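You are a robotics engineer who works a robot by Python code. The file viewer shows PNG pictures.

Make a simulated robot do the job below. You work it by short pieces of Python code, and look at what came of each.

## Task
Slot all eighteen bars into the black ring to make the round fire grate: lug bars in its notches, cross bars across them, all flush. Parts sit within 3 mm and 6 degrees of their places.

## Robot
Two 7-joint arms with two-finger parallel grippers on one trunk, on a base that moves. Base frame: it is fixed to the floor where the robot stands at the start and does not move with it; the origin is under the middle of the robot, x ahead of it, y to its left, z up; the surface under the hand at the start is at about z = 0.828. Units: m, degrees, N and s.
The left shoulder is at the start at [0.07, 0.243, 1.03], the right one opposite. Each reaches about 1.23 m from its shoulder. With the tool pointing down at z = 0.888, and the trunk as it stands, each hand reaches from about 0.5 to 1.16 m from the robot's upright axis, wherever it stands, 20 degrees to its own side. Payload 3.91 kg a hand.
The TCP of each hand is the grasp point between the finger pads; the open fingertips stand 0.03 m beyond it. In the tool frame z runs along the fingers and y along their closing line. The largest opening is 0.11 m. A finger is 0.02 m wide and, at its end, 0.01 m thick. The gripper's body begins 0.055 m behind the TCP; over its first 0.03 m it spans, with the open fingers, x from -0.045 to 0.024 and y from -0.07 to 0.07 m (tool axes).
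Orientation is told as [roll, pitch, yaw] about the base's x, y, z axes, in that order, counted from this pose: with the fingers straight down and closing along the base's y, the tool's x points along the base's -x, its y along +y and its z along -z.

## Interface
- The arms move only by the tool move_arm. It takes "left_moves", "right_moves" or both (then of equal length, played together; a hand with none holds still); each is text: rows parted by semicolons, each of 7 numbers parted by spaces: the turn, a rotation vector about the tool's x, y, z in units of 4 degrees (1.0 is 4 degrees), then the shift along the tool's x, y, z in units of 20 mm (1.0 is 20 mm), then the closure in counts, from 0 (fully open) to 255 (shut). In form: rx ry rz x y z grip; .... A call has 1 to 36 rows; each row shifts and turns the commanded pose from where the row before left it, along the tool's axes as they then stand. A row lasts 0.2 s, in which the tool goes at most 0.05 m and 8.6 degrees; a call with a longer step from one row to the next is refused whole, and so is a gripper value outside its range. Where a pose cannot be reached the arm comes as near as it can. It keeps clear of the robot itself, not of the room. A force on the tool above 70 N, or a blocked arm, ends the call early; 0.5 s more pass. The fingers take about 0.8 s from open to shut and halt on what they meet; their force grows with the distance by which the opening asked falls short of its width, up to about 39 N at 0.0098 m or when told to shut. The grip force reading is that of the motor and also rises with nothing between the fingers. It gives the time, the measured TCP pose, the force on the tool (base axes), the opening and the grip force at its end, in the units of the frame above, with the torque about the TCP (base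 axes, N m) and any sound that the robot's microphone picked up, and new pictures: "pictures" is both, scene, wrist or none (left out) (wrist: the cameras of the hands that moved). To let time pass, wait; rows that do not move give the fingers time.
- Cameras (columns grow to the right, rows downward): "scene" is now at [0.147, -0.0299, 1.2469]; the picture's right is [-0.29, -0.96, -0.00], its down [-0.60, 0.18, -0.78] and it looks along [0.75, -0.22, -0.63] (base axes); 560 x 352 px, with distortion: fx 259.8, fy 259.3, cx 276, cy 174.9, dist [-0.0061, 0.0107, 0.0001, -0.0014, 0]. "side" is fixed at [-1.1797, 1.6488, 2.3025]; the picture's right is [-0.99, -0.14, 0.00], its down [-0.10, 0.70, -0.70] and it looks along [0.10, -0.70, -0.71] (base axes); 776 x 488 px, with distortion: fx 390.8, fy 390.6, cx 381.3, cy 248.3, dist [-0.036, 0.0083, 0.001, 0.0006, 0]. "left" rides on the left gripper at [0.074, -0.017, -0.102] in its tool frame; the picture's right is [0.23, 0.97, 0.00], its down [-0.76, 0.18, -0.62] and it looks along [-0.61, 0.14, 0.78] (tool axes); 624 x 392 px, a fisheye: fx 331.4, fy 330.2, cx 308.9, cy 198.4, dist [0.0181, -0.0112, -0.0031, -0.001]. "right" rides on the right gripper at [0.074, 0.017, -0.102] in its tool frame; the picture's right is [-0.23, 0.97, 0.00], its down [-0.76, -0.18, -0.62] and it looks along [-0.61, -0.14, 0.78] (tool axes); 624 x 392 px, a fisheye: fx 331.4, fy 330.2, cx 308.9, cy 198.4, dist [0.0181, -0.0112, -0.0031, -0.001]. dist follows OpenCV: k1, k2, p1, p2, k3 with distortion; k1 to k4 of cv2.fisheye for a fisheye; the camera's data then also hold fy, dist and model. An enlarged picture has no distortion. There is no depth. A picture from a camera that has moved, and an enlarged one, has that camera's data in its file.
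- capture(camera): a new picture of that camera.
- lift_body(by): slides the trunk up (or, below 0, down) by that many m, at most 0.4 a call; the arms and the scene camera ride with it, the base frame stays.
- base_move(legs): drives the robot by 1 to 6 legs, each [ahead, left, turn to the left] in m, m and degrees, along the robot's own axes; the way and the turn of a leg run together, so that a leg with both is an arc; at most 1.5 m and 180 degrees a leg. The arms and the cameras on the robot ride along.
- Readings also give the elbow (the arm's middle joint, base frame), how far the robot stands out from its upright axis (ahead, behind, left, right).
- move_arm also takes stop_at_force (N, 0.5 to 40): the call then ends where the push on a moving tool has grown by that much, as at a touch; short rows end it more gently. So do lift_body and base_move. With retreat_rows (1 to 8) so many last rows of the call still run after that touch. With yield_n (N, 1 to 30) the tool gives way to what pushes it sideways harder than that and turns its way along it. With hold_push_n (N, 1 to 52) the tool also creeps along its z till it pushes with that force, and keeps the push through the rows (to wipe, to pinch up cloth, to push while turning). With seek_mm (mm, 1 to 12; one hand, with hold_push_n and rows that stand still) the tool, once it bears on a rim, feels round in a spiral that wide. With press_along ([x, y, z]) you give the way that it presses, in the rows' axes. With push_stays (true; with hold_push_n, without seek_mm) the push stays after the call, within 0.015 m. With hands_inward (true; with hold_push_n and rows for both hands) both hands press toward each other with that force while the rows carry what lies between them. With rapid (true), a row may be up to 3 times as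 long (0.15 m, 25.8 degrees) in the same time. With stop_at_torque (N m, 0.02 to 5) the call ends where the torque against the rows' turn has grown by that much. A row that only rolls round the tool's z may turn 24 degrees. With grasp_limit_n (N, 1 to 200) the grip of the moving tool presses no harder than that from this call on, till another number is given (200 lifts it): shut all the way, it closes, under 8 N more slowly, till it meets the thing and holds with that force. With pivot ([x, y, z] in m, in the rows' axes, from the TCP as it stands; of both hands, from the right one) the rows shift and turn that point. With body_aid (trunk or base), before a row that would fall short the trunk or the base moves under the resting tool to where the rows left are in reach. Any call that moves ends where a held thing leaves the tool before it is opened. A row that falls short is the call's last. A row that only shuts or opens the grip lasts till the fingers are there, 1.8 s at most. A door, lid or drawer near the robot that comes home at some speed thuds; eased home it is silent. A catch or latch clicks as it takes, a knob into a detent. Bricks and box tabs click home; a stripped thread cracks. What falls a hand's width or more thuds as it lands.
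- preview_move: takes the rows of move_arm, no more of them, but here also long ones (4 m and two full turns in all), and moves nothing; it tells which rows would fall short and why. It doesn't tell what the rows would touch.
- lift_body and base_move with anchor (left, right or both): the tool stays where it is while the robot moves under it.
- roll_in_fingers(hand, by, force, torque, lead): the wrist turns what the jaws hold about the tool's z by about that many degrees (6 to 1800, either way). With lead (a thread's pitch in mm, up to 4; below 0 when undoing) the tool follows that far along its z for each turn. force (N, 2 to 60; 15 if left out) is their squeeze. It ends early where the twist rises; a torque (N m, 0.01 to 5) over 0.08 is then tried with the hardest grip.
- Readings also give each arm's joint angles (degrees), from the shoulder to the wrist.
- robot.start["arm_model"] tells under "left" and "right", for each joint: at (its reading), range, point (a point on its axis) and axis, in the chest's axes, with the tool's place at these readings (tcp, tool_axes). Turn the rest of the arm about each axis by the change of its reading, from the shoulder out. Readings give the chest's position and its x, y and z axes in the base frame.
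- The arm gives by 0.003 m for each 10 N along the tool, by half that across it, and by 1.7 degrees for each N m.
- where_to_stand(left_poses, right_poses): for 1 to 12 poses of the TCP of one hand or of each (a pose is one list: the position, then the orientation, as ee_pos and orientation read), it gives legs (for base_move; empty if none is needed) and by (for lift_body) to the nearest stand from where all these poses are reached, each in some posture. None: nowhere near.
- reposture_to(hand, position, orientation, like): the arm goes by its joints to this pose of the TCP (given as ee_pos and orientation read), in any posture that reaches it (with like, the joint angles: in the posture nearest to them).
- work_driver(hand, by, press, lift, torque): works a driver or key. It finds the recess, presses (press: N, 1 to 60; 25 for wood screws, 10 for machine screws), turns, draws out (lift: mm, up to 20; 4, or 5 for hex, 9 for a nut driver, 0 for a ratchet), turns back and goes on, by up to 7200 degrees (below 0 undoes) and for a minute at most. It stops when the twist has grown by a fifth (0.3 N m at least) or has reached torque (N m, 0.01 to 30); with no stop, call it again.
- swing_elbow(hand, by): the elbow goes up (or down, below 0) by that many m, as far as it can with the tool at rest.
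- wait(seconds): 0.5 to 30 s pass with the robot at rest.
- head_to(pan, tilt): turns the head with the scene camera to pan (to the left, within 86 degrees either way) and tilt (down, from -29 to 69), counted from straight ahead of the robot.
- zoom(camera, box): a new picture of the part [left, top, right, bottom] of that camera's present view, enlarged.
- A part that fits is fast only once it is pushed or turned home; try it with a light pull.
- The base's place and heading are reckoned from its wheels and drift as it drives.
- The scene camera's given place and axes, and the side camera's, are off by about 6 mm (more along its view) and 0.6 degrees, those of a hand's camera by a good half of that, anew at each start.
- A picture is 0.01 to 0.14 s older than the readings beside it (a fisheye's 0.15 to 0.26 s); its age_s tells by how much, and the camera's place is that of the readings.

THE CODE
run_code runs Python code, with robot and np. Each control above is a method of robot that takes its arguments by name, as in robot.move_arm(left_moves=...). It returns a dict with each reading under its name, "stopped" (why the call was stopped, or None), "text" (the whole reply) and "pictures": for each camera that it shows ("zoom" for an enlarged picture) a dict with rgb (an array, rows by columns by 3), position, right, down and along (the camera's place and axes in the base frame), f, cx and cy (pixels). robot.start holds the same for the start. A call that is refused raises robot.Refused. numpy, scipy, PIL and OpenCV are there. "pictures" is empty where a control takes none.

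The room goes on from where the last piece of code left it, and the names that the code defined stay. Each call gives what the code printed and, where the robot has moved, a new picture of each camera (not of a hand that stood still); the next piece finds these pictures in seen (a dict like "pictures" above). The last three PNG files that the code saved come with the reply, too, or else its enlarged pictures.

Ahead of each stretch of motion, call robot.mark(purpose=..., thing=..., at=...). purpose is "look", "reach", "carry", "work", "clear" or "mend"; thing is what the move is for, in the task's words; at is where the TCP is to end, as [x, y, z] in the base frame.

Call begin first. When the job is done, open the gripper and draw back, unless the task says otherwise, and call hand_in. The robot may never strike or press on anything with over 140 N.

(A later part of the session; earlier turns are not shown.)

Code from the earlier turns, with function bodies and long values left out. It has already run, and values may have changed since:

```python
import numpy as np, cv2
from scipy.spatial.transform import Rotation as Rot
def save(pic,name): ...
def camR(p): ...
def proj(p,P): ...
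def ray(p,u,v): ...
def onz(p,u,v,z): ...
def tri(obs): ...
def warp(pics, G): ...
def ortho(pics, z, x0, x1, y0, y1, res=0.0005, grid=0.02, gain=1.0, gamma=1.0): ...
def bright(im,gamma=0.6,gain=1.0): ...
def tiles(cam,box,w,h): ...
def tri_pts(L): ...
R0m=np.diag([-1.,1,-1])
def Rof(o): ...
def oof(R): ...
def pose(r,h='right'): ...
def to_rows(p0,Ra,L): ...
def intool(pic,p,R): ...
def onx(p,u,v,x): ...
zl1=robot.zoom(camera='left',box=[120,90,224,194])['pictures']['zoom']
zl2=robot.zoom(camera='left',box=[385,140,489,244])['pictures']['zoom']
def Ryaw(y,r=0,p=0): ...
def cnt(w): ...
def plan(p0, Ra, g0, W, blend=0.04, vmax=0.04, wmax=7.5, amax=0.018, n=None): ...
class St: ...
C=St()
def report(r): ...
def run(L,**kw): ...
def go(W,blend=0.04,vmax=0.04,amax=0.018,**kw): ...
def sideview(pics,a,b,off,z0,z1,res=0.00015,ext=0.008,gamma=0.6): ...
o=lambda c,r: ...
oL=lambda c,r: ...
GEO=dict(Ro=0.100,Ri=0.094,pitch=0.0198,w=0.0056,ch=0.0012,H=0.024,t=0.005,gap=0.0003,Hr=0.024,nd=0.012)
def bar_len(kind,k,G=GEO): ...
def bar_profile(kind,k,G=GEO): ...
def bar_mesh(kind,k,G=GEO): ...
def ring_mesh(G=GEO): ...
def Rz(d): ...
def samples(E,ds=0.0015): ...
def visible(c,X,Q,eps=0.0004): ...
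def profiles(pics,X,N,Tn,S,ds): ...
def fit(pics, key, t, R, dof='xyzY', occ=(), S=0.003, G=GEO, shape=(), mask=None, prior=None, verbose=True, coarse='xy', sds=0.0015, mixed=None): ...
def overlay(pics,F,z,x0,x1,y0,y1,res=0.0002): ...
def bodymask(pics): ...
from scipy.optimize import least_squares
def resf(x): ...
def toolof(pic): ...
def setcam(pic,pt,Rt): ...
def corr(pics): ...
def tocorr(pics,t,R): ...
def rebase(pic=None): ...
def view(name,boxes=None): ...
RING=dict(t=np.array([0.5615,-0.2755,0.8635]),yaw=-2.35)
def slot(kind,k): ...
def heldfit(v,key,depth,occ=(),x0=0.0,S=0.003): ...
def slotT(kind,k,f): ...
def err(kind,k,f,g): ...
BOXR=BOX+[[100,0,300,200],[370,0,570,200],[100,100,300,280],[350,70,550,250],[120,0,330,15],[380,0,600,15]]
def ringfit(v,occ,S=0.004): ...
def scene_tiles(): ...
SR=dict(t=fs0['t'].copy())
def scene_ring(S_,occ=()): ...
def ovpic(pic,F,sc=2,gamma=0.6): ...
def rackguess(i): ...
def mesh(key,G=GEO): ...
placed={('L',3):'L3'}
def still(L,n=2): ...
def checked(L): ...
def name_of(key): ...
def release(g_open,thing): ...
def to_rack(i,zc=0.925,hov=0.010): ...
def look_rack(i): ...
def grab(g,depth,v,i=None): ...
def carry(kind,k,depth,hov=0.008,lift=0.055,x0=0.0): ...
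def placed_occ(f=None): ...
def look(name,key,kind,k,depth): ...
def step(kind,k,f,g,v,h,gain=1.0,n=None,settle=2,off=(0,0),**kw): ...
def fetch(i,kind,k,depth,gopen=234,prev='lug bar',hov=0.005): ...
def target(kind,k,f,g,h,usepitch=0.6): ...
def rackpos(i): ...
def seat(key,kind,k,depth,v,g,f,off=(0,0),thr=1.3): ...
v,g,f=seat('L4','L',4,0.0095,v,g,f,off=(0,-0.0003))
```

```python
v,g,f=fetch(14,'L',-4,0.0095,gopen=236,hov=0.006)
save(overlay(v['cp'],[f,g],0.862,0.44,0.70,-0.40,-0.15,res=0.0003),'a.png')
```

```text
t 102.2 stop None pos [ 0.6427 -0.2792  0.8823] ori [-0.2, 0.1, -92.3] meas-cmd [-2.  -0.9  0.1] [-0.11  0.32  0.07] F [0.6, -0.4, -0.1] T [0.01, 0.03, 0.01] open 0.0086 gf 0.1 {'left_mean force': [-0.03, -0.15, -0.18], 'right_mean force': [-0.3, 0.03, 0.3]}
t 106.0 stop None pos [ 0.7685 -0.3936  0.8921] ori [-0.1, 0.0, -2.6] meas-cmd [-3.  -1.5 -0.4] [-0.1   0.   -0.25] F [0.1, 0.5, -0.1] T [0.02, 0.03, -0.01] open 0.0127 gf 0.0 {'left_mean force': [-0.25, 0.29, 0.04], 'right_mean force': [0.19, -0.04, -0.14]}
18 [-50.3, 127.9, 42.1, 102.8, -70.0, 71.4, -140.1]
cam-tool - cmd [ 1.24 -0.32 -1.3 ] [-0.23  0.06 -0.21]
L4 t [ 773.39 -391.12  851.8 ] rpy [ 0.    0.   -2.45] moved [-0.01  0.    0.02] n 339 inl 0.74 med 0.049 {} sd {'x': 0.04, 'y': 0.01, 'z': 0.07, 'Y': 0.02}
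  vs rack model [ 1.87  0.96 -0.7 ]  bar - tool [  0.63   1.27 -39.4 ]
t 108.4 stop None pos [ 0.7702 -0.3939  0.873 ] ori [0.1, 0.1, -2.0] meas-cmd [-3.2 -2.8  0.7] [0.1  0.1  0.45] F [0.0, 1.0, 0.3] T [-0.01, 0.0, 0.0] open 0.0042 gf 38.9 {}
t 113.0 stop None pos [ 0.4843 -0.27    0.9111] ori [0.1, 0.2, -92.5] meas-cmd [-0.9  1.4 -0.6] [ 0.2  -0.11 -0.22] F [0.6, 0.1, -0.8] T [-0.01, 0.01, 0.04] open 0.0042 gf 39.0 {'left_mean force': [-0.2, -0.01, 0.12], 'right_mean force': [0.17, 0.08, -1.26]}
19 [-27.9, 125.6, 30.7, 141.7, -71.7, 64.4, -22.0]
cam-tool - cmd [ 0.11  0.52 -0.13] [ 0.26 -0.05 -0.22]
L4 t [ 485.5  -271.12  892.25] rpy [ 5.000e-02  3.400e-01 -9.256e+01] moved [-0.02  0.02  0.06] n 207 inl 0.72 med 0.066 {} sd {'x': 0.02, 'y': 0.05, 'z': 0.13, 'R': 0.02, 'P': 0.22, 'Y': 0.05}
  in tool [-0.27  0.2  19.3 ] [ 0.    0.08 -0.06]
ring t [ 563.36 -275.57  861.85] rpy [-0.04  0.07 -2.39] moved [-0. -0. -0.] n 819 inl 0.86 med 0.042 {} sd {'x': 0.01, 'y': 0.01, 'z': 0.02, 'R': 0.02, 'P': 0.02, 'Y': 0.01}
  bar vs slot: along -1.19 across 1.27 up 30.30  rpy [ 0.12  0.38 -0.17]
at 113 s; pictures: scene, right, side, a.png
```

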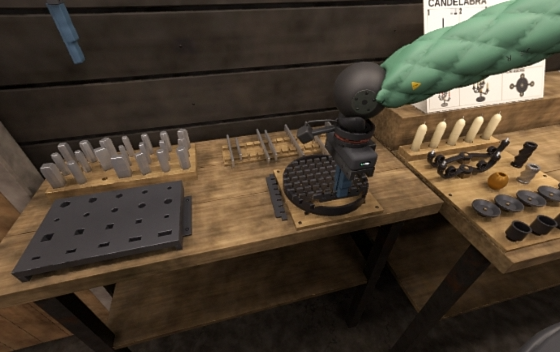

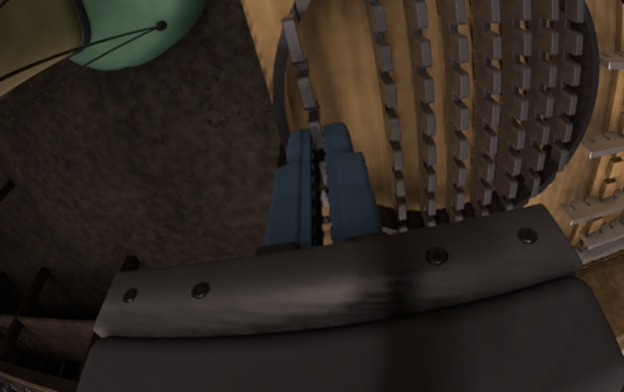

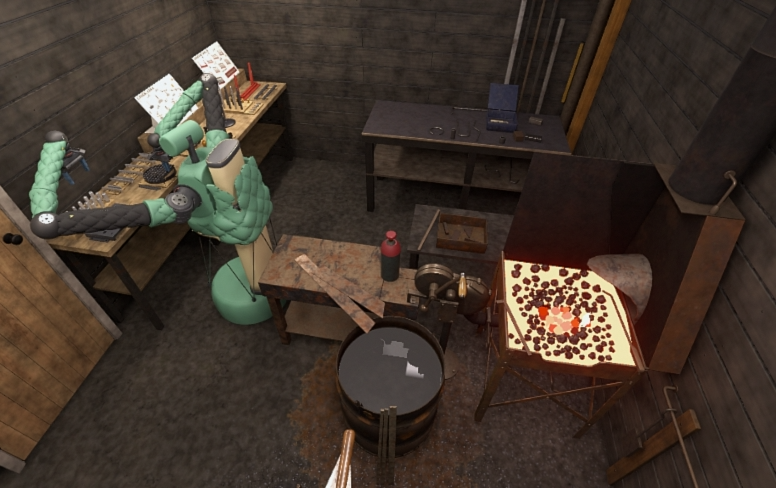

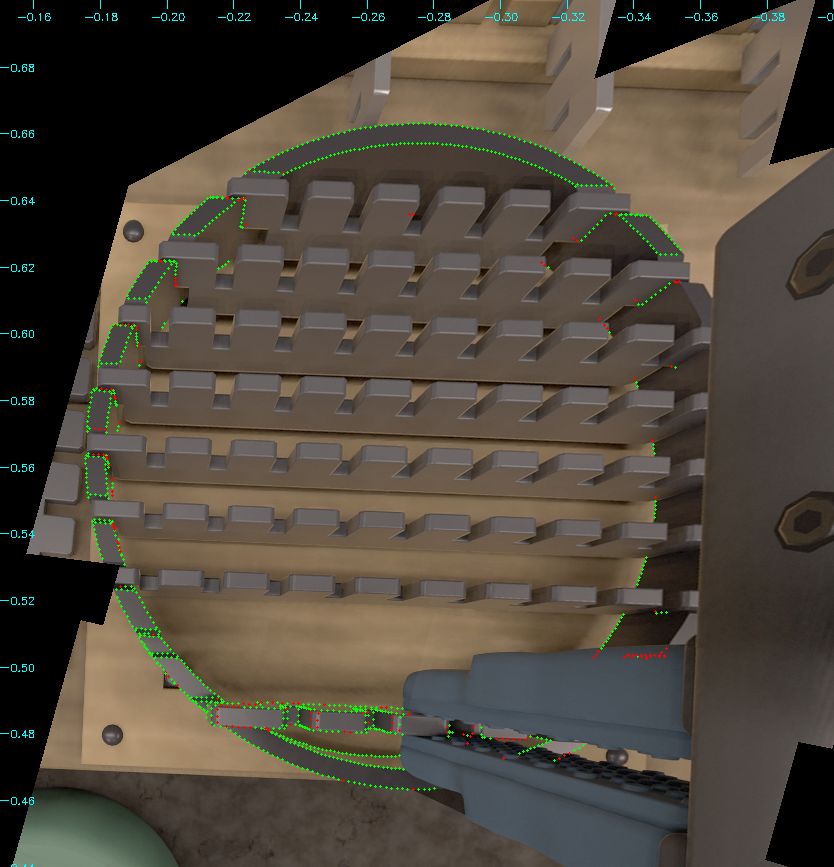

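```python
v,g,f=seat('L4','L',-4,0.0105,v,g,f,off=(0,0.0003),thr=1.0)
save(bright(v['pics'][0]),'b.png')
```

```text
cmd delta [-0.79 -0.83 -5.71] [-0.27  0.1   0.09]
t 113.8 stop None pos [ 0.4822 -0.2721  0.9052] ori [0.1, 0.2, -92.5] meas-cmd [-2.3 -0.3 -0.6] [ 0.21 -0.16 -0.09] F [-0.3, 0.1, -0.4] T [0.0, 0.03, 0.01] open 0.0042 gf 39.4 {'left_mean force': [-0.1, 0.3, 0.31], 'right_mean force': [0.17, -0.1, -0.75]}
[-28.2, 125.5, 30.1, 142.0, -72.6, 64.0, -21.7]
cam-tool - cmd [-1.04 -1.14 -0.39] [ 0.38 -0.01 -0.21]
L4 t [ 483.7  -273.02  886.14] rpy [-5.000e-02  4.700e-01 -9.262e+01] moved [-0.  0. -0.] n 209 inl 0.79 med 0.081 {} sd {'x': 0.02, 'y': 0.05, 'z': 0.13, 'R': 0.02, 'P': 0.22, 'Y': 0.04}
  in tool [-0.24  0.27 19.31] [ 0.01  0.1  -0.  ]
ring t [ 563.27 -275.93  862.04] rpy [ 0.07  0.15 -2.47] moved [-0.  0. -0.] n 800 inl 0.86 med 0.039 {} sd {'x': 0.01, 'y': 0.01, 'z': 0.02, 'R': 0.02, 'P': 0.02, 'Y': 0.01}
  bar vs slot: along 0.50 across -0.39 up 23.90  rpy [ 0.1   0.39 -0.15]
cmd delta [  0.48   0.43 -24.9 ] [-0.24  0.07  0.1 ]
t 115.8 stop None pos [ 0.4823 -0.2725  0.883 ] ori [0.3, -0.4, -92.5] meas-cmd [-1.6 -0.   2.5] [-0.54 -0.4   0.02] F [0.0, 0.4, 5.2] T [-0.07, 0.01, 0.12] open 0.0042 gf 39.1 {'left_mean force': [0.0, -0.2, 0.26], 'right_mean force': [-0.49, -0.39, 3.65]}
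[-30.6, 126.6, 29.0, 142.4, -76.2, 61.8, -19.8]
cam-tool - cmd [1.53 0.97 2.04] [-0.49 -0.36  0.12]
L4 t [ 485.87 -271.57  864.15] rpy [  0.27   1.49 -92.29] moved [0.03 0.17 0.55] n 214 inl 0.73 med 0.067 {} sd {'x': 0.02, 'y': 0.06, 'z': 0.13, 'R': 0.02, 'P': 0.24, 'Y': 0.04}
  in tool [ 0.04  0.32 18.44] [0.01 1.85 0.1 ]
ring t [ 564.5  -275.16  862.48] rpy [-0.09  0.06 -2.31] moved [-0. -0. -0.] n 475 inl 0.82 med 0.040 {} sd {'x': 0.01, 'y': 0.01, 'z': 0.03, 'R': 0.03, 'P': 0.03, 'Y': 0.02}
  bar vs slot: along -0.41 across 0.58 up 1.59  rpy [0.33 1.59 0.03]
at 116 s; pictures: scene, right, side, b.png
```

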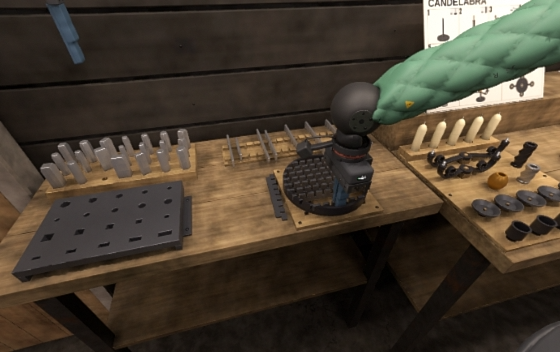

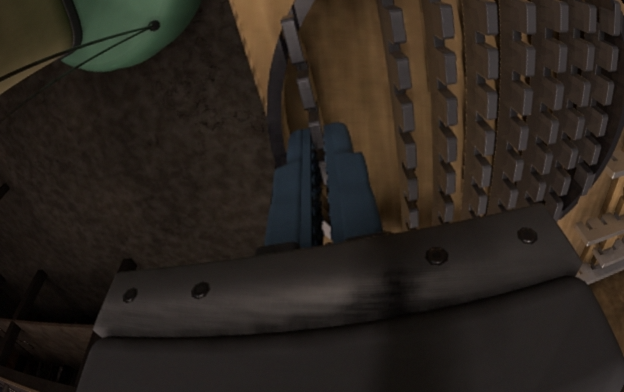

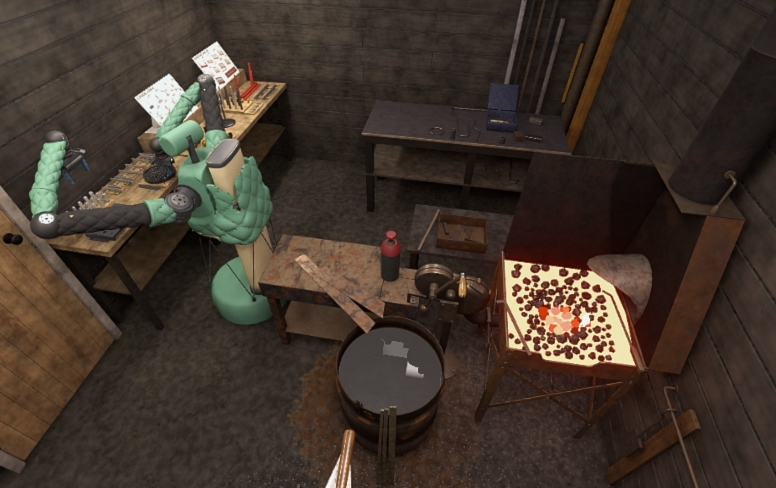

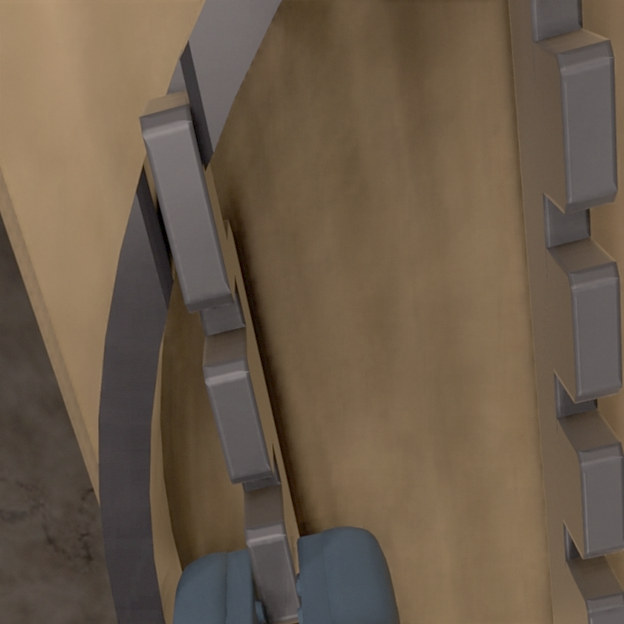

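```python
rebase(); robot.mark(purpose='clear',thing='lug bar',at=(C.p+[0,0,0.03]).round(4).tolist())
r=run(still([(C.p.copy(),C.R.copy(),236)],1),pictures='none')
v=view('rel',BOXR); m=bodymask(v['cp']); f=ringfit(v,placed_occ()+[('L4',)+slotT('L',-4,f)])
s,Rs=slotT('L',-4,f)
g=fit(v['cp'],'L4',s,Rs,dof='xyzPY',coarse='yzP',S=0.002,mask=m,occ=[('ring',f['t'],f['R'])]); err('L',-4,f,g)
save(ovpic(v['cp'][0],[g,f]),'a.png')
```

```text
t 117.3 stop None pos [ 0.4825 -0.2726  0.8825] ori [0.3, -0.5, -92.4] meas-cmd [-3.  -1.1 -0.1] [-0.14 -0.03 -0.01] F [-0.1, -0.2, -0.5] T [0.0, 0.01, 0.06] open 0.0088 gf 0.0 {'left_mean force': [-0.06, 0.2, -0.14], 'right_mean force': [1.11, 0.02, 0.68]}
cam-tool - cmd [ 0.22  0.01 -0.47] [ 0.01  0.1  -0.  ]
ring t [ 563.99 -275.09  862.1 ] rpy [-0.09  0.12 -2.33] moved [0. 0. 0.] n 492 inl 0.81 med 0.042 {} sd {'x': 0.01, 'y': 0.01, 'z': 0.02, 'R': 0.03, 'P': 0.02, 'Y': 0.02}
L4 t [ 485.32 -271.47  863.67] rpy [ -0.12   0.73 -92.44] moved [0.55 0.4  1.4 ] n 295 inl 0.79 med 0.060 {} sd {'x': 0.02, 'y': 0.07, 'z': 0.14, 'P': 0.17, 'Y': 0.02}
  bar vs slot: along -0.42 across 0.54 up 1.40  rpy [ 0.    0.82 -0.11]
at 117 s; pictures: scene, right, side, a.png
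```

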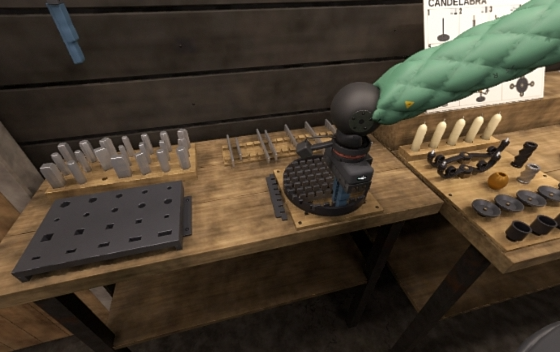

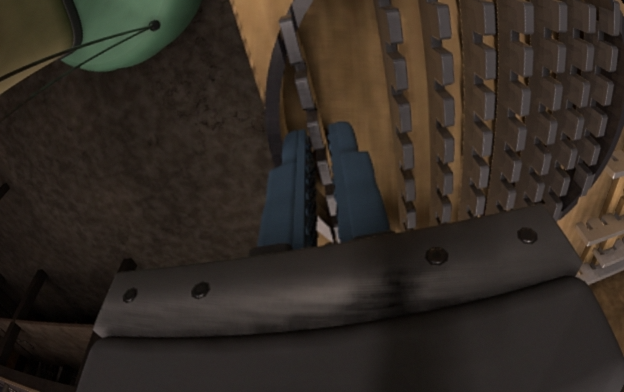

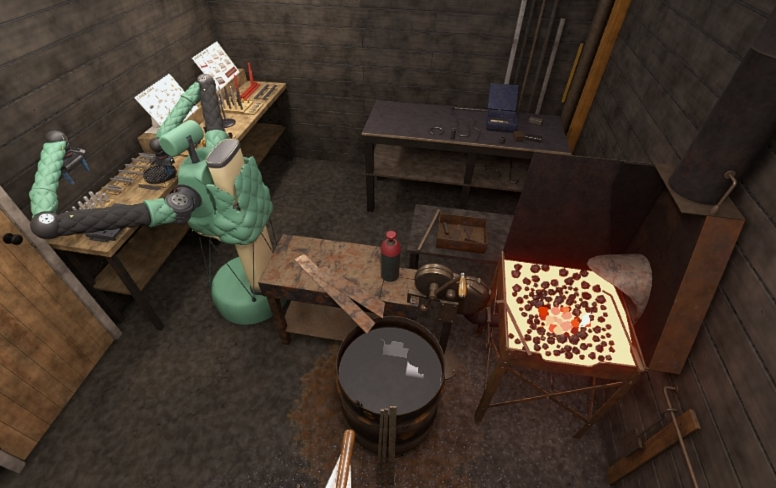

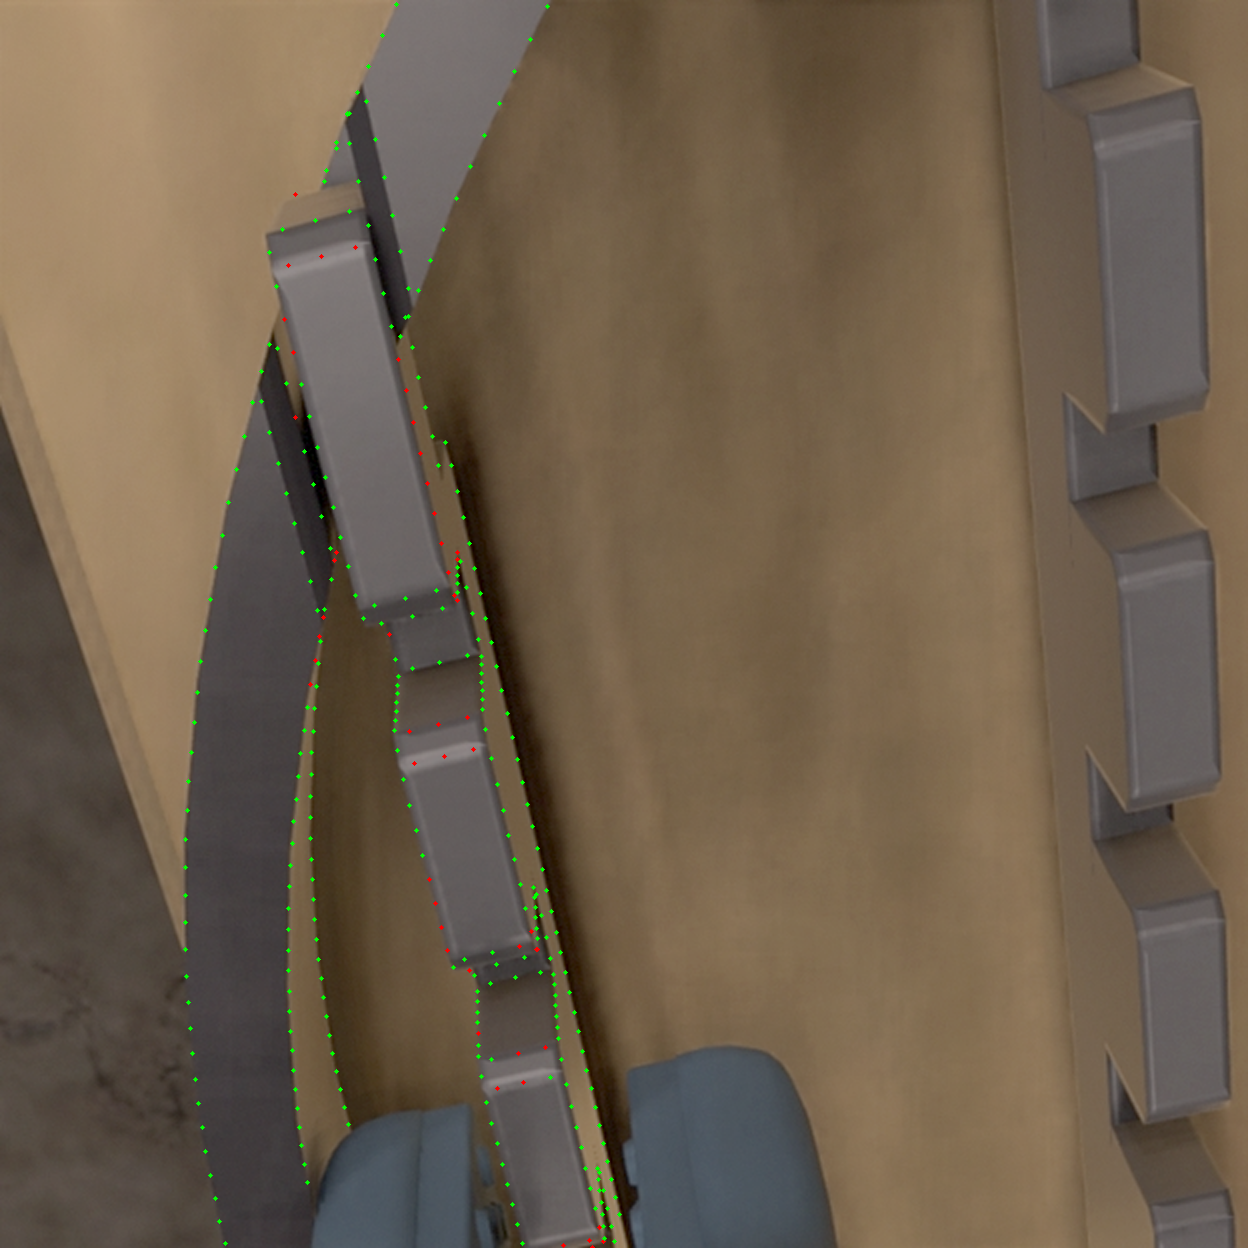

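```python
S_=scene_tiles(); fs=scene_ring(S_,occ=[(key,)+slotT(kd,k,dict(t=SR['t'],R=Rz(-2.3))) for (kd,k),key in placed.items()])
s,Rs=slotT('L',-4,fs)
gs=fit(S_,'L4',s+[0.0004,0,0.001],Rs,dof='yzP',coarse='yzP',S=0.002,occ=[('ring',fs['t'],fs['R'])]); err('L',-4,fs,gs)
z=robot.zoom(camera='scene',box=[290,180,384,232])['pictures']['zoom']; save(cv2.resize(bright(z),None,fx=2,fy=2,interpolation=cv2.INTER_CUBIC),'a.png')
```

```text
ring t [ 566.98 -274.55  857.12] rpy [-0.2   0.17 -2.38] moved [-0.08  0.04  0.1 ] n 1272 inl 0.45 med 0.094 {} sd {'x': 0.05, 'y': 0.03, 'z': 0.05, 'R': 0.02, 'P': 0.01, 'Y': 0.02}
L4 t [ 488.15 -271.44  856.97] rpy [ -0.17  -0.23 -92.38] moved [ 0.   -0.19 -1.38] n 255 inl 0.43 med 0.136 {} sd {'y': 0.02, 'z': 0.02, 'P': 0.04}
  bar vs slot: along 0.17 across 0.41 up -0.38  rpy [ 0.   -0.03 -0.  ]
at 117 s; pictures: a.png
```

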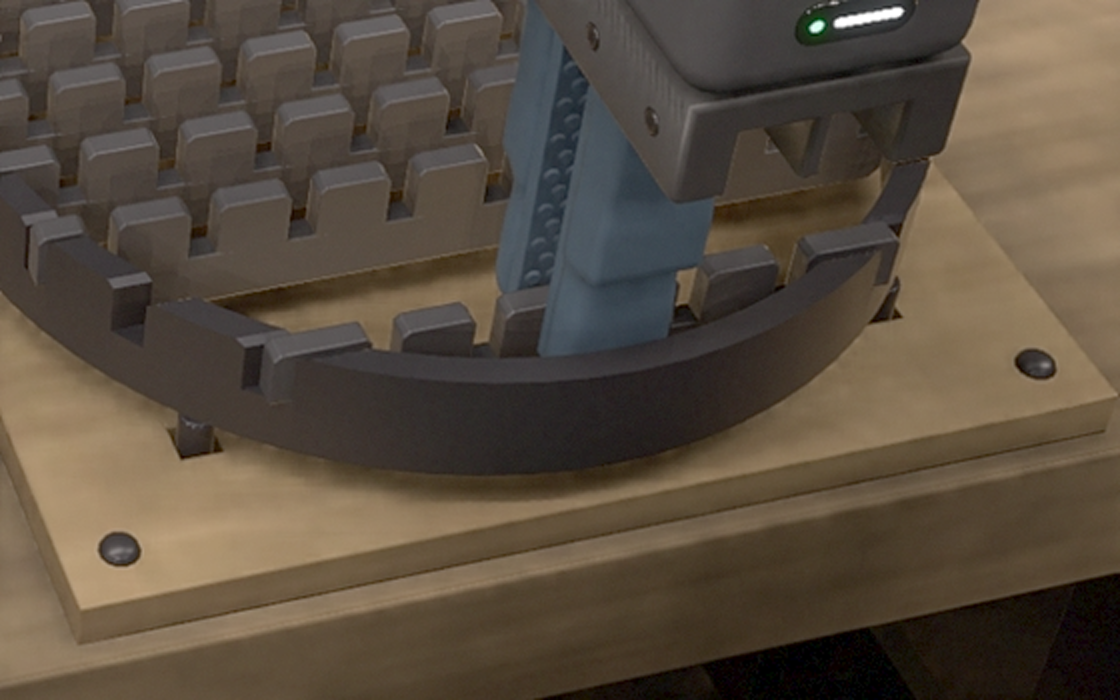

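```python
placed[('L',-4)]='L4'
FLAT=dict(t=np.array([0.5797,-0.1683,0.8226]),yaw=-5.67)
u=Rz(FLAT['yaw'])[:,0]; w=Rz(FLAT['yaw'])[:,1]
pl,Rl=pose(C.last,'left'); rebase()
Th=FLAT['t']-0.0396*u+0.030*w+[0,0,0.0025+0.03+0.025]
RL=Ryaw(FLAT['yaw'])
Ll=plan(pl,Rl,0,[(Th+[0,0,0.06],RL,cnt(0.036)),(Th,RL,cnt(0.036))],blend=0.05,vmax=0.035,amax=0.012)
Wr=[(C.p+[0,0,0.05],C.R,C.g),([0.58,-0.40,1.04],Ryaw(-5.7),cnt(0.02))]
Lr=plan(C.p,C.R,C.g,Wr,blend=0.025,vmax=0.04,amax=0.014)
n=max(len(Ll),len(Lr)); print(len(Ll),len(Lr)); Ll=still(Ll,n-len(Ll)+2); Lr=still(Lr,n-len(Lr)+2)
print(robot.preview_move(right_moves=to_rows(C.p,C.R,Lr),left_moves=to_rows(pl,Rl,Ll))['text'])
# whole sequence with long rows
Tg=FLAT['t']-0.0396*u+0.024*w+[0,0,-0.0025+0.031]
Hb=np.array([0.585,-0.13,0.985])   # bar top centre at the handover
Rup=Rz(FLAT['yaw'])@Rot.from_euler('x',-90,degrees=True).as_matrix()@R0m
TL=Hb-0.0396*u+[0,0,-0.012]-Rup[:,2]*0.0285
TR=Hb+[0,0,0.015]
seqL=[Ll[-1],(Tg,RL,200),(Tg+[0,0,0.08],RL,200),(TL,Rup,200),(TL,Rup,200),(TL,Rup,200),(TL+0.1*w,Rup,150)]
seqR=[(Wr[1][0],Wr[1][1],208)]*4+[(TR+[0,0,0.04],RL,220),(TR,RL,220),(TR,RL,240)]
print(robot.preview_move(right_moves=to_rows(C.p,C.R,seqR),left_moves=to_rows(pl,Rl,seqL))['text'])
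print(TL,oof(Rup),Rup.round(2))
```

```text
17 16
every row is in reach
every row is in reach
[ 0.54840951 -0.09772701  0.973     ] [-90.     0.    -5.67] [[-1.   0.  -0.1]
 [ 0.1  0.  -1. ]
 [ 0.  -1.  -0. ]]
at 117 s; pictures: scene, side
```

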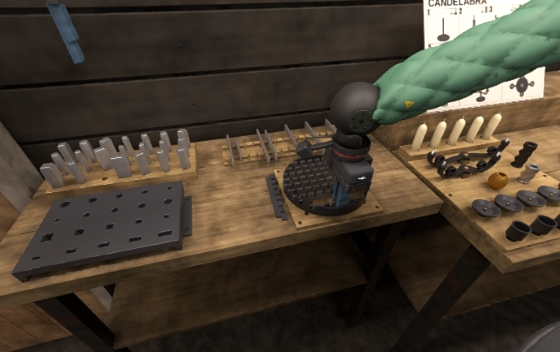

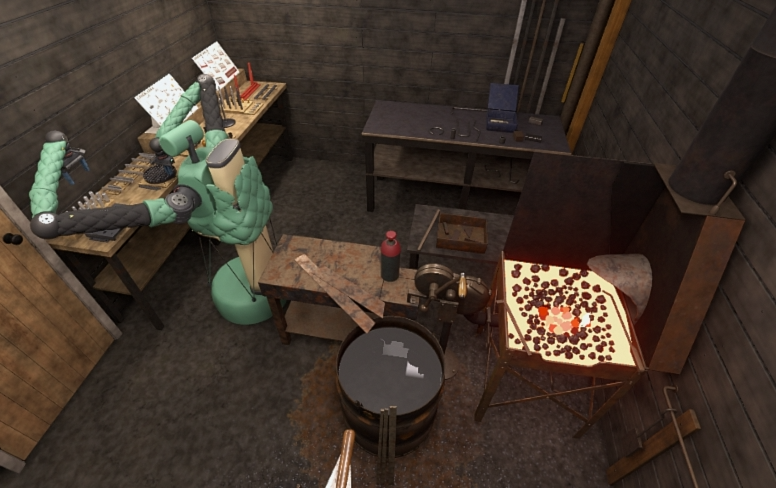

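```python
Th=FLAT['t']-0.0396*u+0.030*w+[0,0,0.0025+0.03+0.035]
Ll=plan(pl,Rl,0,[(Th+[0,0,0.05],RL,cnt(0.036)),(Th,RL,cnt(0.036))],blend=0.045,vmax=0.035,amax=0.012)
n=max(len(Ll),len(Lr)-2); Lr=plan(C.p,C.R,C.g,Wr,blend=0.025,vmax=0.04,amax=0.014); Ll=still(Ll,n-len(Ll)+2); Lr=still(Lr,n-len(Lr)+2)
robot.mark(purpose='mend',thing='lug bar that lies flat on the table',at=(Th-[0,0,0.035]).round(4).tolist())
r=run(Lr,left_moves=to_rows(pl,Rl,Ll),pictures='none')
print(r['left_ee_pos'],r['left_orientation'],r['left_opening'],r['left_joint angles'],Th)
BOXL=[[220,0,370,150],[220,100,390,270],[190,0,390,20],[60,0,260,200],[60,100,240,280]]
PL=[robot.zoom(camera='left',box=b)['pictures']['zoom'] for b in BOXL]
zl3=robot.zoom(camera='left',box=[230,100,370,240])['pictures']['zoom']; save(bright(zl3),'a.png')
```

```text
t 121.3 stop None pos [ 0.578  -0.3995  1.0372] ori [-0.1, -0.1, -5.6] meas-cmd [-2.   0.5 -2.8] [-0.11 -0.09  0.1 ] F [0.5, 0.6, -0.7] T [0.0, 0.03, 0.0] open 0.0187 gf 0.0 {'left_mean force': [-0.06, 0.21, 0.08], 'right_mean force': [-0.03, 0.1, -0.42]}
[0.5413, -0.1329, 0.8892] [0.0, 0.1, -5.7] 0.0361 [102.5, 17.0, -95.6, 118.5, -80.8, 82.5, -85.5] [ 0.54325771 -0.13453435  0.8901    ]
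at 121 s; pictures: scene, right, left, side, a.png
```

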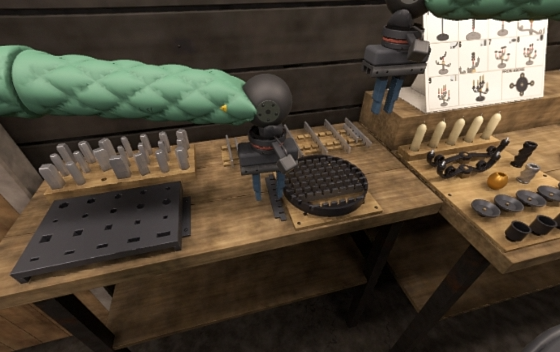

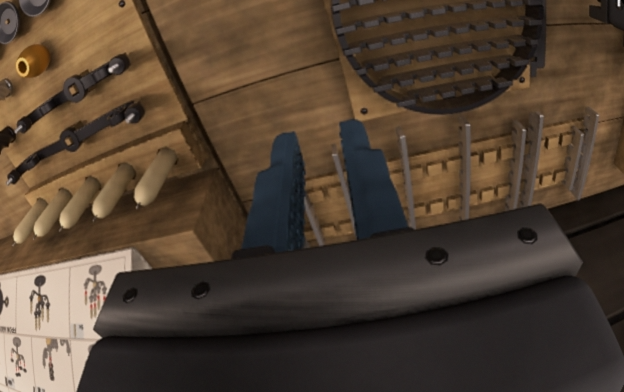

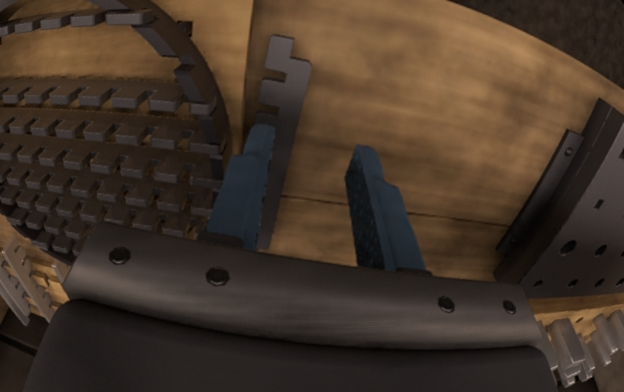

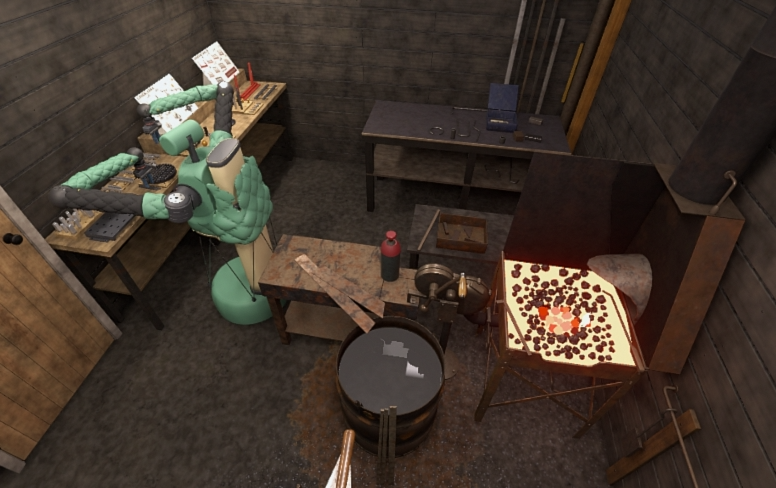

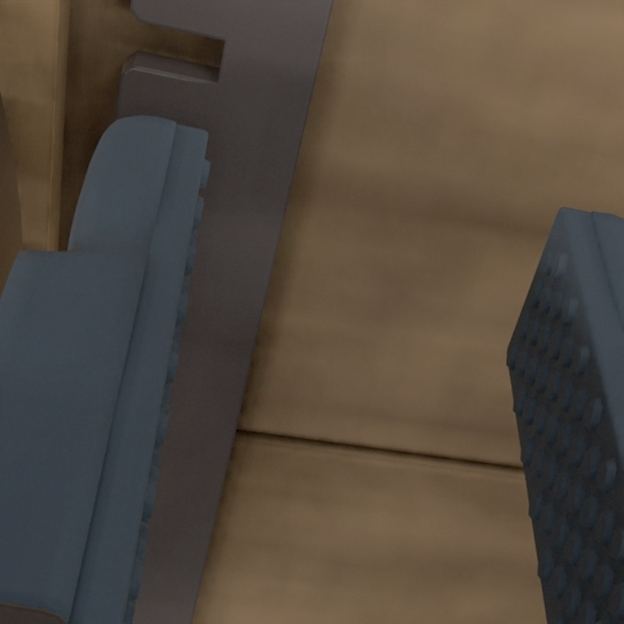

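```python
Mir=np.diag([1,-1,1.]); MNpL=np.array([0.074,-0.017,-0.102])
MNRL=np.array([[0.2267,0.9739,0.0005],[-0.7612,0.1778,-0.6237],[-0.6078,0.1405,0.7816]]).T; U_,_,V_=np.linalg.svd(MNRL); MNRL=U_@V_
obs=[(zl1,464,194,1,-1,.1101,1),(zl1,463,376,-1,-1,.1101,.2),(zl2,233,154,1,1,.1101,1),(zl2,146,316,-1,1,.1101,.2),(zl3,208,131,1,-1,.0361,1),(zl3,561,208,1,1,.0361,1),(zl3,507,355,-1,1,.0361,.2)]
def resf(x):
    pc=x[:3]; Rc=Rot.from_rotvec(x[3:6]).as_matrix()@MNRL; a,e=x[6:8]; out=[]
    for pic,u_,v_,sx,sy,op,wt in obs:
        q=Rc.T@(np.array([sx*a,sy*(op/2+e),0.03])-pc); out+=[(pic['f']*q[0]/q[2]+pic['cx']-u_)/1.5,wt*(pic['f']*q[1]/q[2]+pic['cy']-v_)/1.5]
    return np.r_[out,x[3:6]/np.radians(0.2),(a-0.00924)/0.0001]
s=least_squares(resf,np.r_[MNpL,0,0,0,0.0095,0]); print((s.x[:3]*1000).round(2),np.degrees(s.x[3:6]).round(2),s.x[6:]*1000,s.fun.round(1))
PCL=s.x[:3].copy()
def toolofL(pic):
    Rt=camR(pic).T@MNRL.T; return pic['position']-Rt@MNpL,Rt
def corrL(pics):
    pt,Rt=toolofL(pics[0]); out=[]
    for p_ in pics:
        q=dict(p_); q['position']=pt+Rt@PCL; out.append(q)
    return out
rawl=robot.capture(camera='left')['pictures']['left']; Rc=camR(rawl)
nbl=np.cross(Rc@ray(rawl,130,226),Rc@ray(rawl,480,280)); nbl/=np.linalg.norm(nbl)
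if nbl@(Rc@ray(rawl,312,50))<0: nbl=-nbl
def bodymaskL(pics):
    Rc=camR(pics[0]); c=pics[0]['position']
    return lambda X:((X-c)@Rc.T/np.linalg.norm(X-c,axis=1)[:,None])@nbl>0.015
cp=corrL(PL); m=bodymaskL(cp); ptl,Rtl=toolofL(PL[0]); print(ptl,oof(Rtl))
fl=fit(cp,'ring',RING['t'],Rz(RING['yaw']),dof='xyzRPY',coarse='xyz',S=0.005,mask=m,occ=placed_occ())
Rflat=Rz(-5.67)@Rot.from_euler('x',90,degrees=True).as_matrix()
h=fit(cp,'L3',FLAT['t']+fl['t']-RING['t'],Rflat,dof='xyzP',coarse='xyz',S=0.004,mask=m)
h=fit(cp,'L3',h['t'],h['R'],dof='xyzP',coarse='xy',S=0.001,mask=m); print(h['t']-fl['t'])
save(overlay(cp,[h,fl],0.8215,0.46,0.68,-0.24,-0.09,res=0.0002),'a.png')
```

```text
[  76.6   -19.35 -102.83] [ 0.02 -0.   -0.16] [9.34971686 0.87009186] [ 0.2 -0.3 -0.2 -0.6 -0.4 -0.   0.8 -0.9 -0.2  1.  -0.8 -0.2  0.5 -0.8
  0.1 -0.  -0.8  1.1]
[ 0.54253226 -0.13377796  0.88853717] [-0.04672879  0.11552411 -5.83874416]
ring t [ 560.07 -274.85  861.98] rpy [-0.   -0.1  -2.53] moved [-4.33 -0.25  0.38] n 439 inl 0.81 med 0.033 {} sd {'x': 0.04, 'y': 0.02, 'z': 0.12, 'R': 0.08, 'P': 0.06, 'Y': 0.03}
L3 t [ 576.64 -168.18  822.21] rpy [90.    0.   -5.69] moved [ 1.27  0.37 -0.77] n 247 inl 0.76 med 0.072 {} sd {'x': 0.05, 'y': 0.01, 'z': 0.15, 'P': 0.02}
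L3 t [ 576.64 -168.18  822.22] rpy [90.    0.   -5.69] moved [-0.   -0.    0.01] n 234 inl 0.75 med 0.076 {} sd {'x': 0.05, 'y': 0.01, 'z': 0.15, 'P': 0.02}
[ 0.01657066  0.1066724  -0.03976112]
at 121 s; pictures: a.png
```

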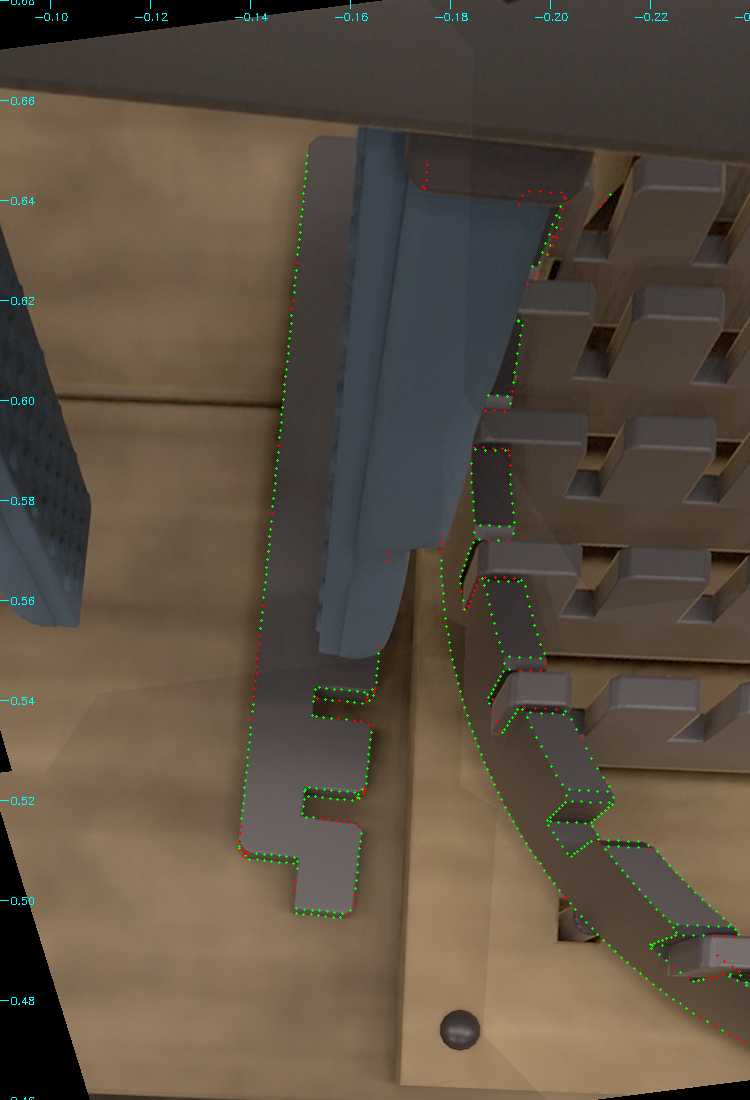

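```python
CL=St(); CL.p,CL.R,CL.g=ptl.copy(),Rtl.copy(),cnt(0.036)
def runL(L,**kw):
    r=robot.move_arm(left_moves=to_rows(CL.p,CL.R,L),**kw); CL.p,CL.R,CL.g=np.array(L[-1][0],float),L[-1][1],L[-1][2]; C.last=r
    print('t',r['t'],'stop',r['stopped'],r['left_ee_pos'],r['left_orientation'],'cmd',CL.p.round(4),'F',r['left_force'],r.get('left_mean force'),'T',r['left_ft_torque'],'open',r['left_opening'],r['left_gripper_force']); return r
RL=Ryaw(-5.69); u=Rz(-5.69)[:,0]; w=Rz(-5.69)[:,1]
Tp=h['t']-0.0396*u+0.034*w+[0,0,0.00245+0.03]
robot.mark(purpose='mend',thing='lug bar that lies flat on the table',at=Tp.round(4).tolist())
dz=CL.p[2]-Tp[2]
L=[(Tp+[0,0,a],RL,CL.g) for a in (dz-0.005,dz-0.015,0.009,0.003,0.0,-0.002)]
r=runL(still(L,2),pictures='none')
```

```text
t 122.9 stop None [0.5407, -0.1306, 0.8554] [-0.1, 0.0, -5.7] cmd [ 0.5406 -0.1304  0.8527] F [-0.1, 0.9, 3.9] [0.22, 0.75, 3.95] T [-0.04, 0.01, 0.0] open 0.036 0.1
at 123 s; pictures: scene, left, side
```

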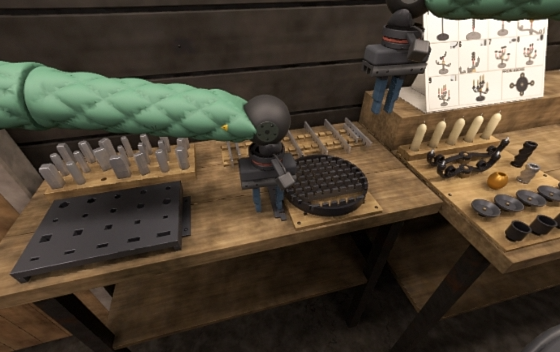

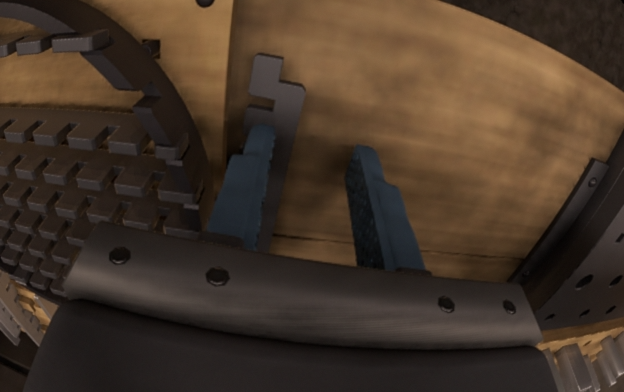

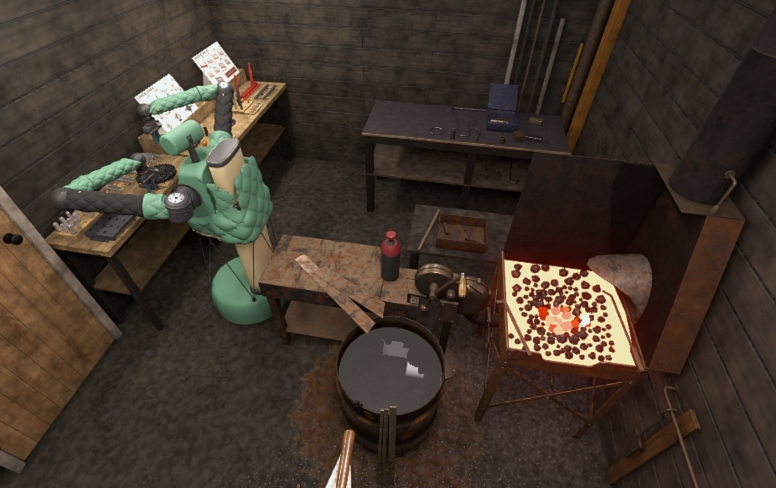

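```python
zc_face=CL.p[2]+0.0012
P0=CL.p-[0,0,0.001]
robot.mark(purpose='mend',thing='lug bar that lies flat on the table',at=(P0+0.014*w).round(4).tolist())
L=[(P0+a*w,RL,CL.g) for a in (0.0005,0.004,0.008,0.012,0.014,0.014)]+[(P0+0.014*w+[0,0,0.0065],RL,CL.g)]
r=runL(still(L,2),pictures='none')
def lookL(t0,R0_,S=0.004):
    PL=[robot.zoom(camera='left',box=b)['pictures']['zoom'] for b in BOXL]; cp=corrL(PL); m=bodymaskL(cp)
    h=fit(cp,'L3',t0,R0_,dof='xyP',coarse='xyP',S=S,mask=m); h=fit(cp,'L3',h['t'],h['R'],dof='xyzP',coarse='xy',S=0.001,mask=m)
    return cp,h,toolofL(PL[0])
cp,h2,(ptl,Rtl)=lookL(h['t']+0.013*w,h['R'],S=0.005); print(ptl,oof(Rtl))
save(overlay(cp,[h2],0.8215,0.46,0.68,-0.24,-0.09,res=0.0002),'a.png')
```

```text
t 124.8 stop None [0.5431, -0.1163, 0.8575] [-0.1, 0.1, -5.7] cmd [ 0.542  -0.1165  0.8582] F [0.9, -0.2, -0.5] [-0.43, -0.15, -0.21] T [-0.01, 0.01, 0.0] open 0.0363 0.1
L3 t [ 577.7  -158.46  822.22] rpy [90.    0.   -8.37] moved [-0.23 -3.21  0.  ] n 234 inl 0.66 med 0.073 {} sd {'x': 0.02, 'y': 0.02, 'P': 0.03}
L3 t [ 577.9  -158.46  821.65] rpy [90.    0.   -8.34] moved [ 0.2  -0.   -0.57] n 240 inl 0.66 med 0.063 {} sd {'x': 0.05, 'y': 0.02, 'z': 0.13, 'P': 0.03}
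[ 0.54340986 -0.11704254  0.85683315] [-0.01788512  0.12526829 -5.77575785]
at 125 s; pictures: scene, left, side, a.png
```

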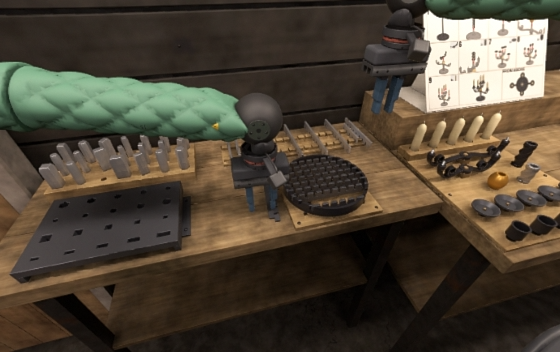

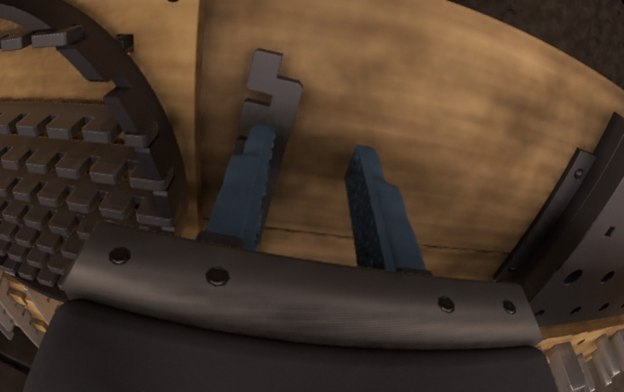

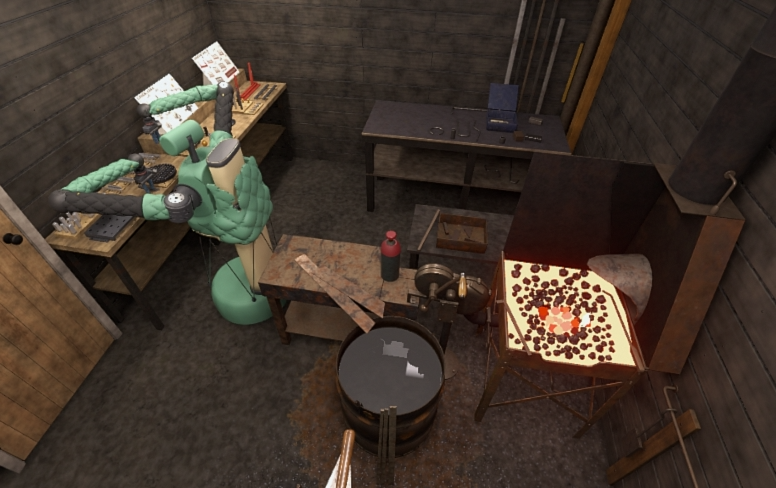

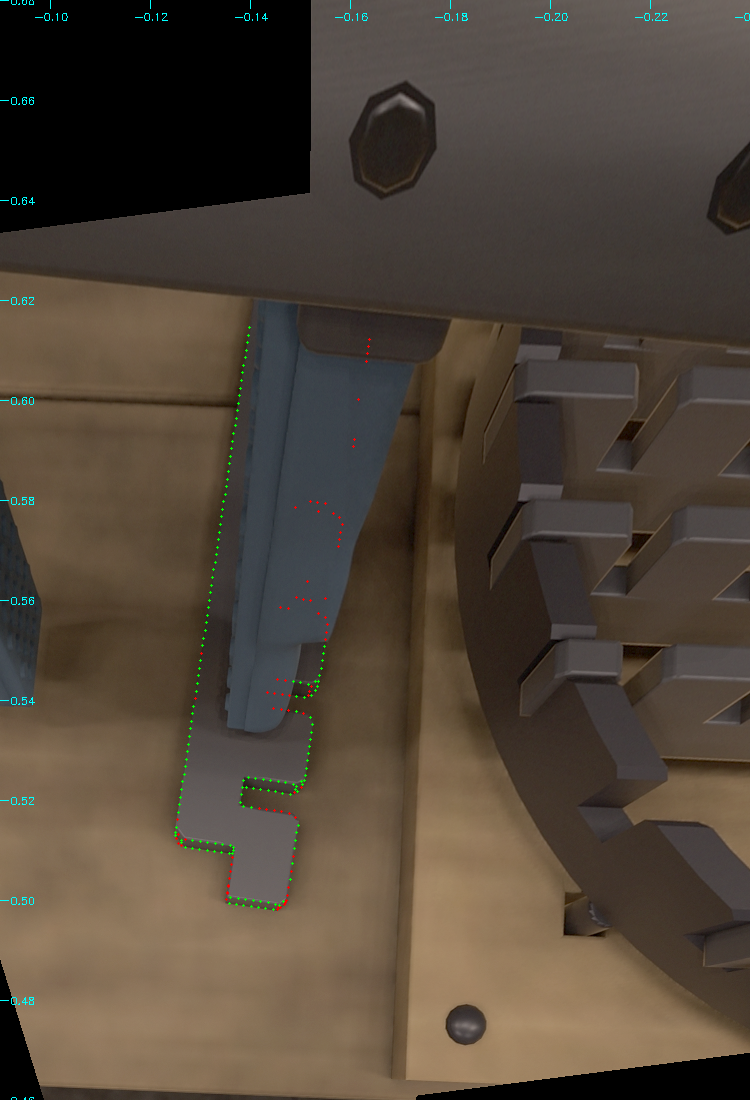

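```python
CL.p,CL.R=ptl.copy(),Rtl.copy(); yawf=-8.35
RL=Ryaw(yawf); u=Rz(yawf)[:,0]; w=Rz(yawf)[:,1]
Tg=h2['t']-0.0396*u+0.012*w; Tg[2]=CL.p[2]-0.0080; g33=cnt(0.033)
robot.mark(purpose='mend',thing='lug bar that lies flat on the table',at=Tg.round(4).tolist())
top=np.r_[Tg[:2],CL.p[2]+0.0005]
L=[(CL.p+(top-CL.p)*a+[0,0,0.001],Rot.from_rotvec(a*Rot.from_matrix(RL@CL.R.T).as_rotvec()).as_matrix()@CL.R,g33) for a in (0.25,0.7,1.0)]+[(top,RL,g33),(Tg+[0,0,0.004],RL,g33),(Tg,RL,g33),(Tg,RL,g33)]
r=runL(L,pictures='none')
assert abs(r['left_force'][2])<12
r=runL([(Tg,RL,255),(Tg,RL,255)],pictures='none')
cp,h3,(ptl,Rtl)=lookL(h2['t'],h2['R'],S=0.003); print(ptl,oof(Rtl),'bar in tool',(Rtl.T@(h3['t']-ptl)*1000).round(1))
save(overlay(cp,[h3],0.8215,0.46,0.68,-0.24,-0.09,res=0.0002),'a.png')
z=robot.zoom(camera='scene',box=[230,175,324,234])['pictures']['zoom']; save(bright(z),'b.png')
```

```text
t 127.1 stop None [0.5391, -0.14, 0.8515] [0.1, -0.1, -8.0] cmd [ 0.5405 -0.1408  0.8488] F [-0.6, -0.2, -0.3] None T [-0.02, 0.0, 0.01] open 0.0332 0.0
t 127.8 stop None [0.5394, -0.14, 0.852] [0.1, -0.1, -8.0] cmd [ 0.5405 -0.1408  0.8488] F [0.9, 1.7, 1.4] [-0.07, 0.32, 0.75] T [0.04, 0.02, 0.03] open 0.0231 38.8
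L3 t [ 578.69 -157.75  821.65] rpy [90.    0.   -8.33] moved [0.79 0.71 0.  ] n 287 inl 0.62 med 0.087 {} sd {'x': 0.02, 'y': 0.02, 'P': 0.02}
L3 t [ 578.24 -157.91  822.59] rpy [90.    0.   -8.41] moved [-0.45 -0.15  0.94] n 285 inl 0.69 med 0.069 {} sd {'x': 0.04, 'y': 0.02, 'z': 0.07, 'P': 0.02}
[ 0.54046114 -0.14016153  0.85021914] [ 0.19543851 -0.04686539 -7.87153547] bar in tool [-39.8 -12.5  27.6]
at 128 s; pictures: scene, left, side, a.png, b.png
```

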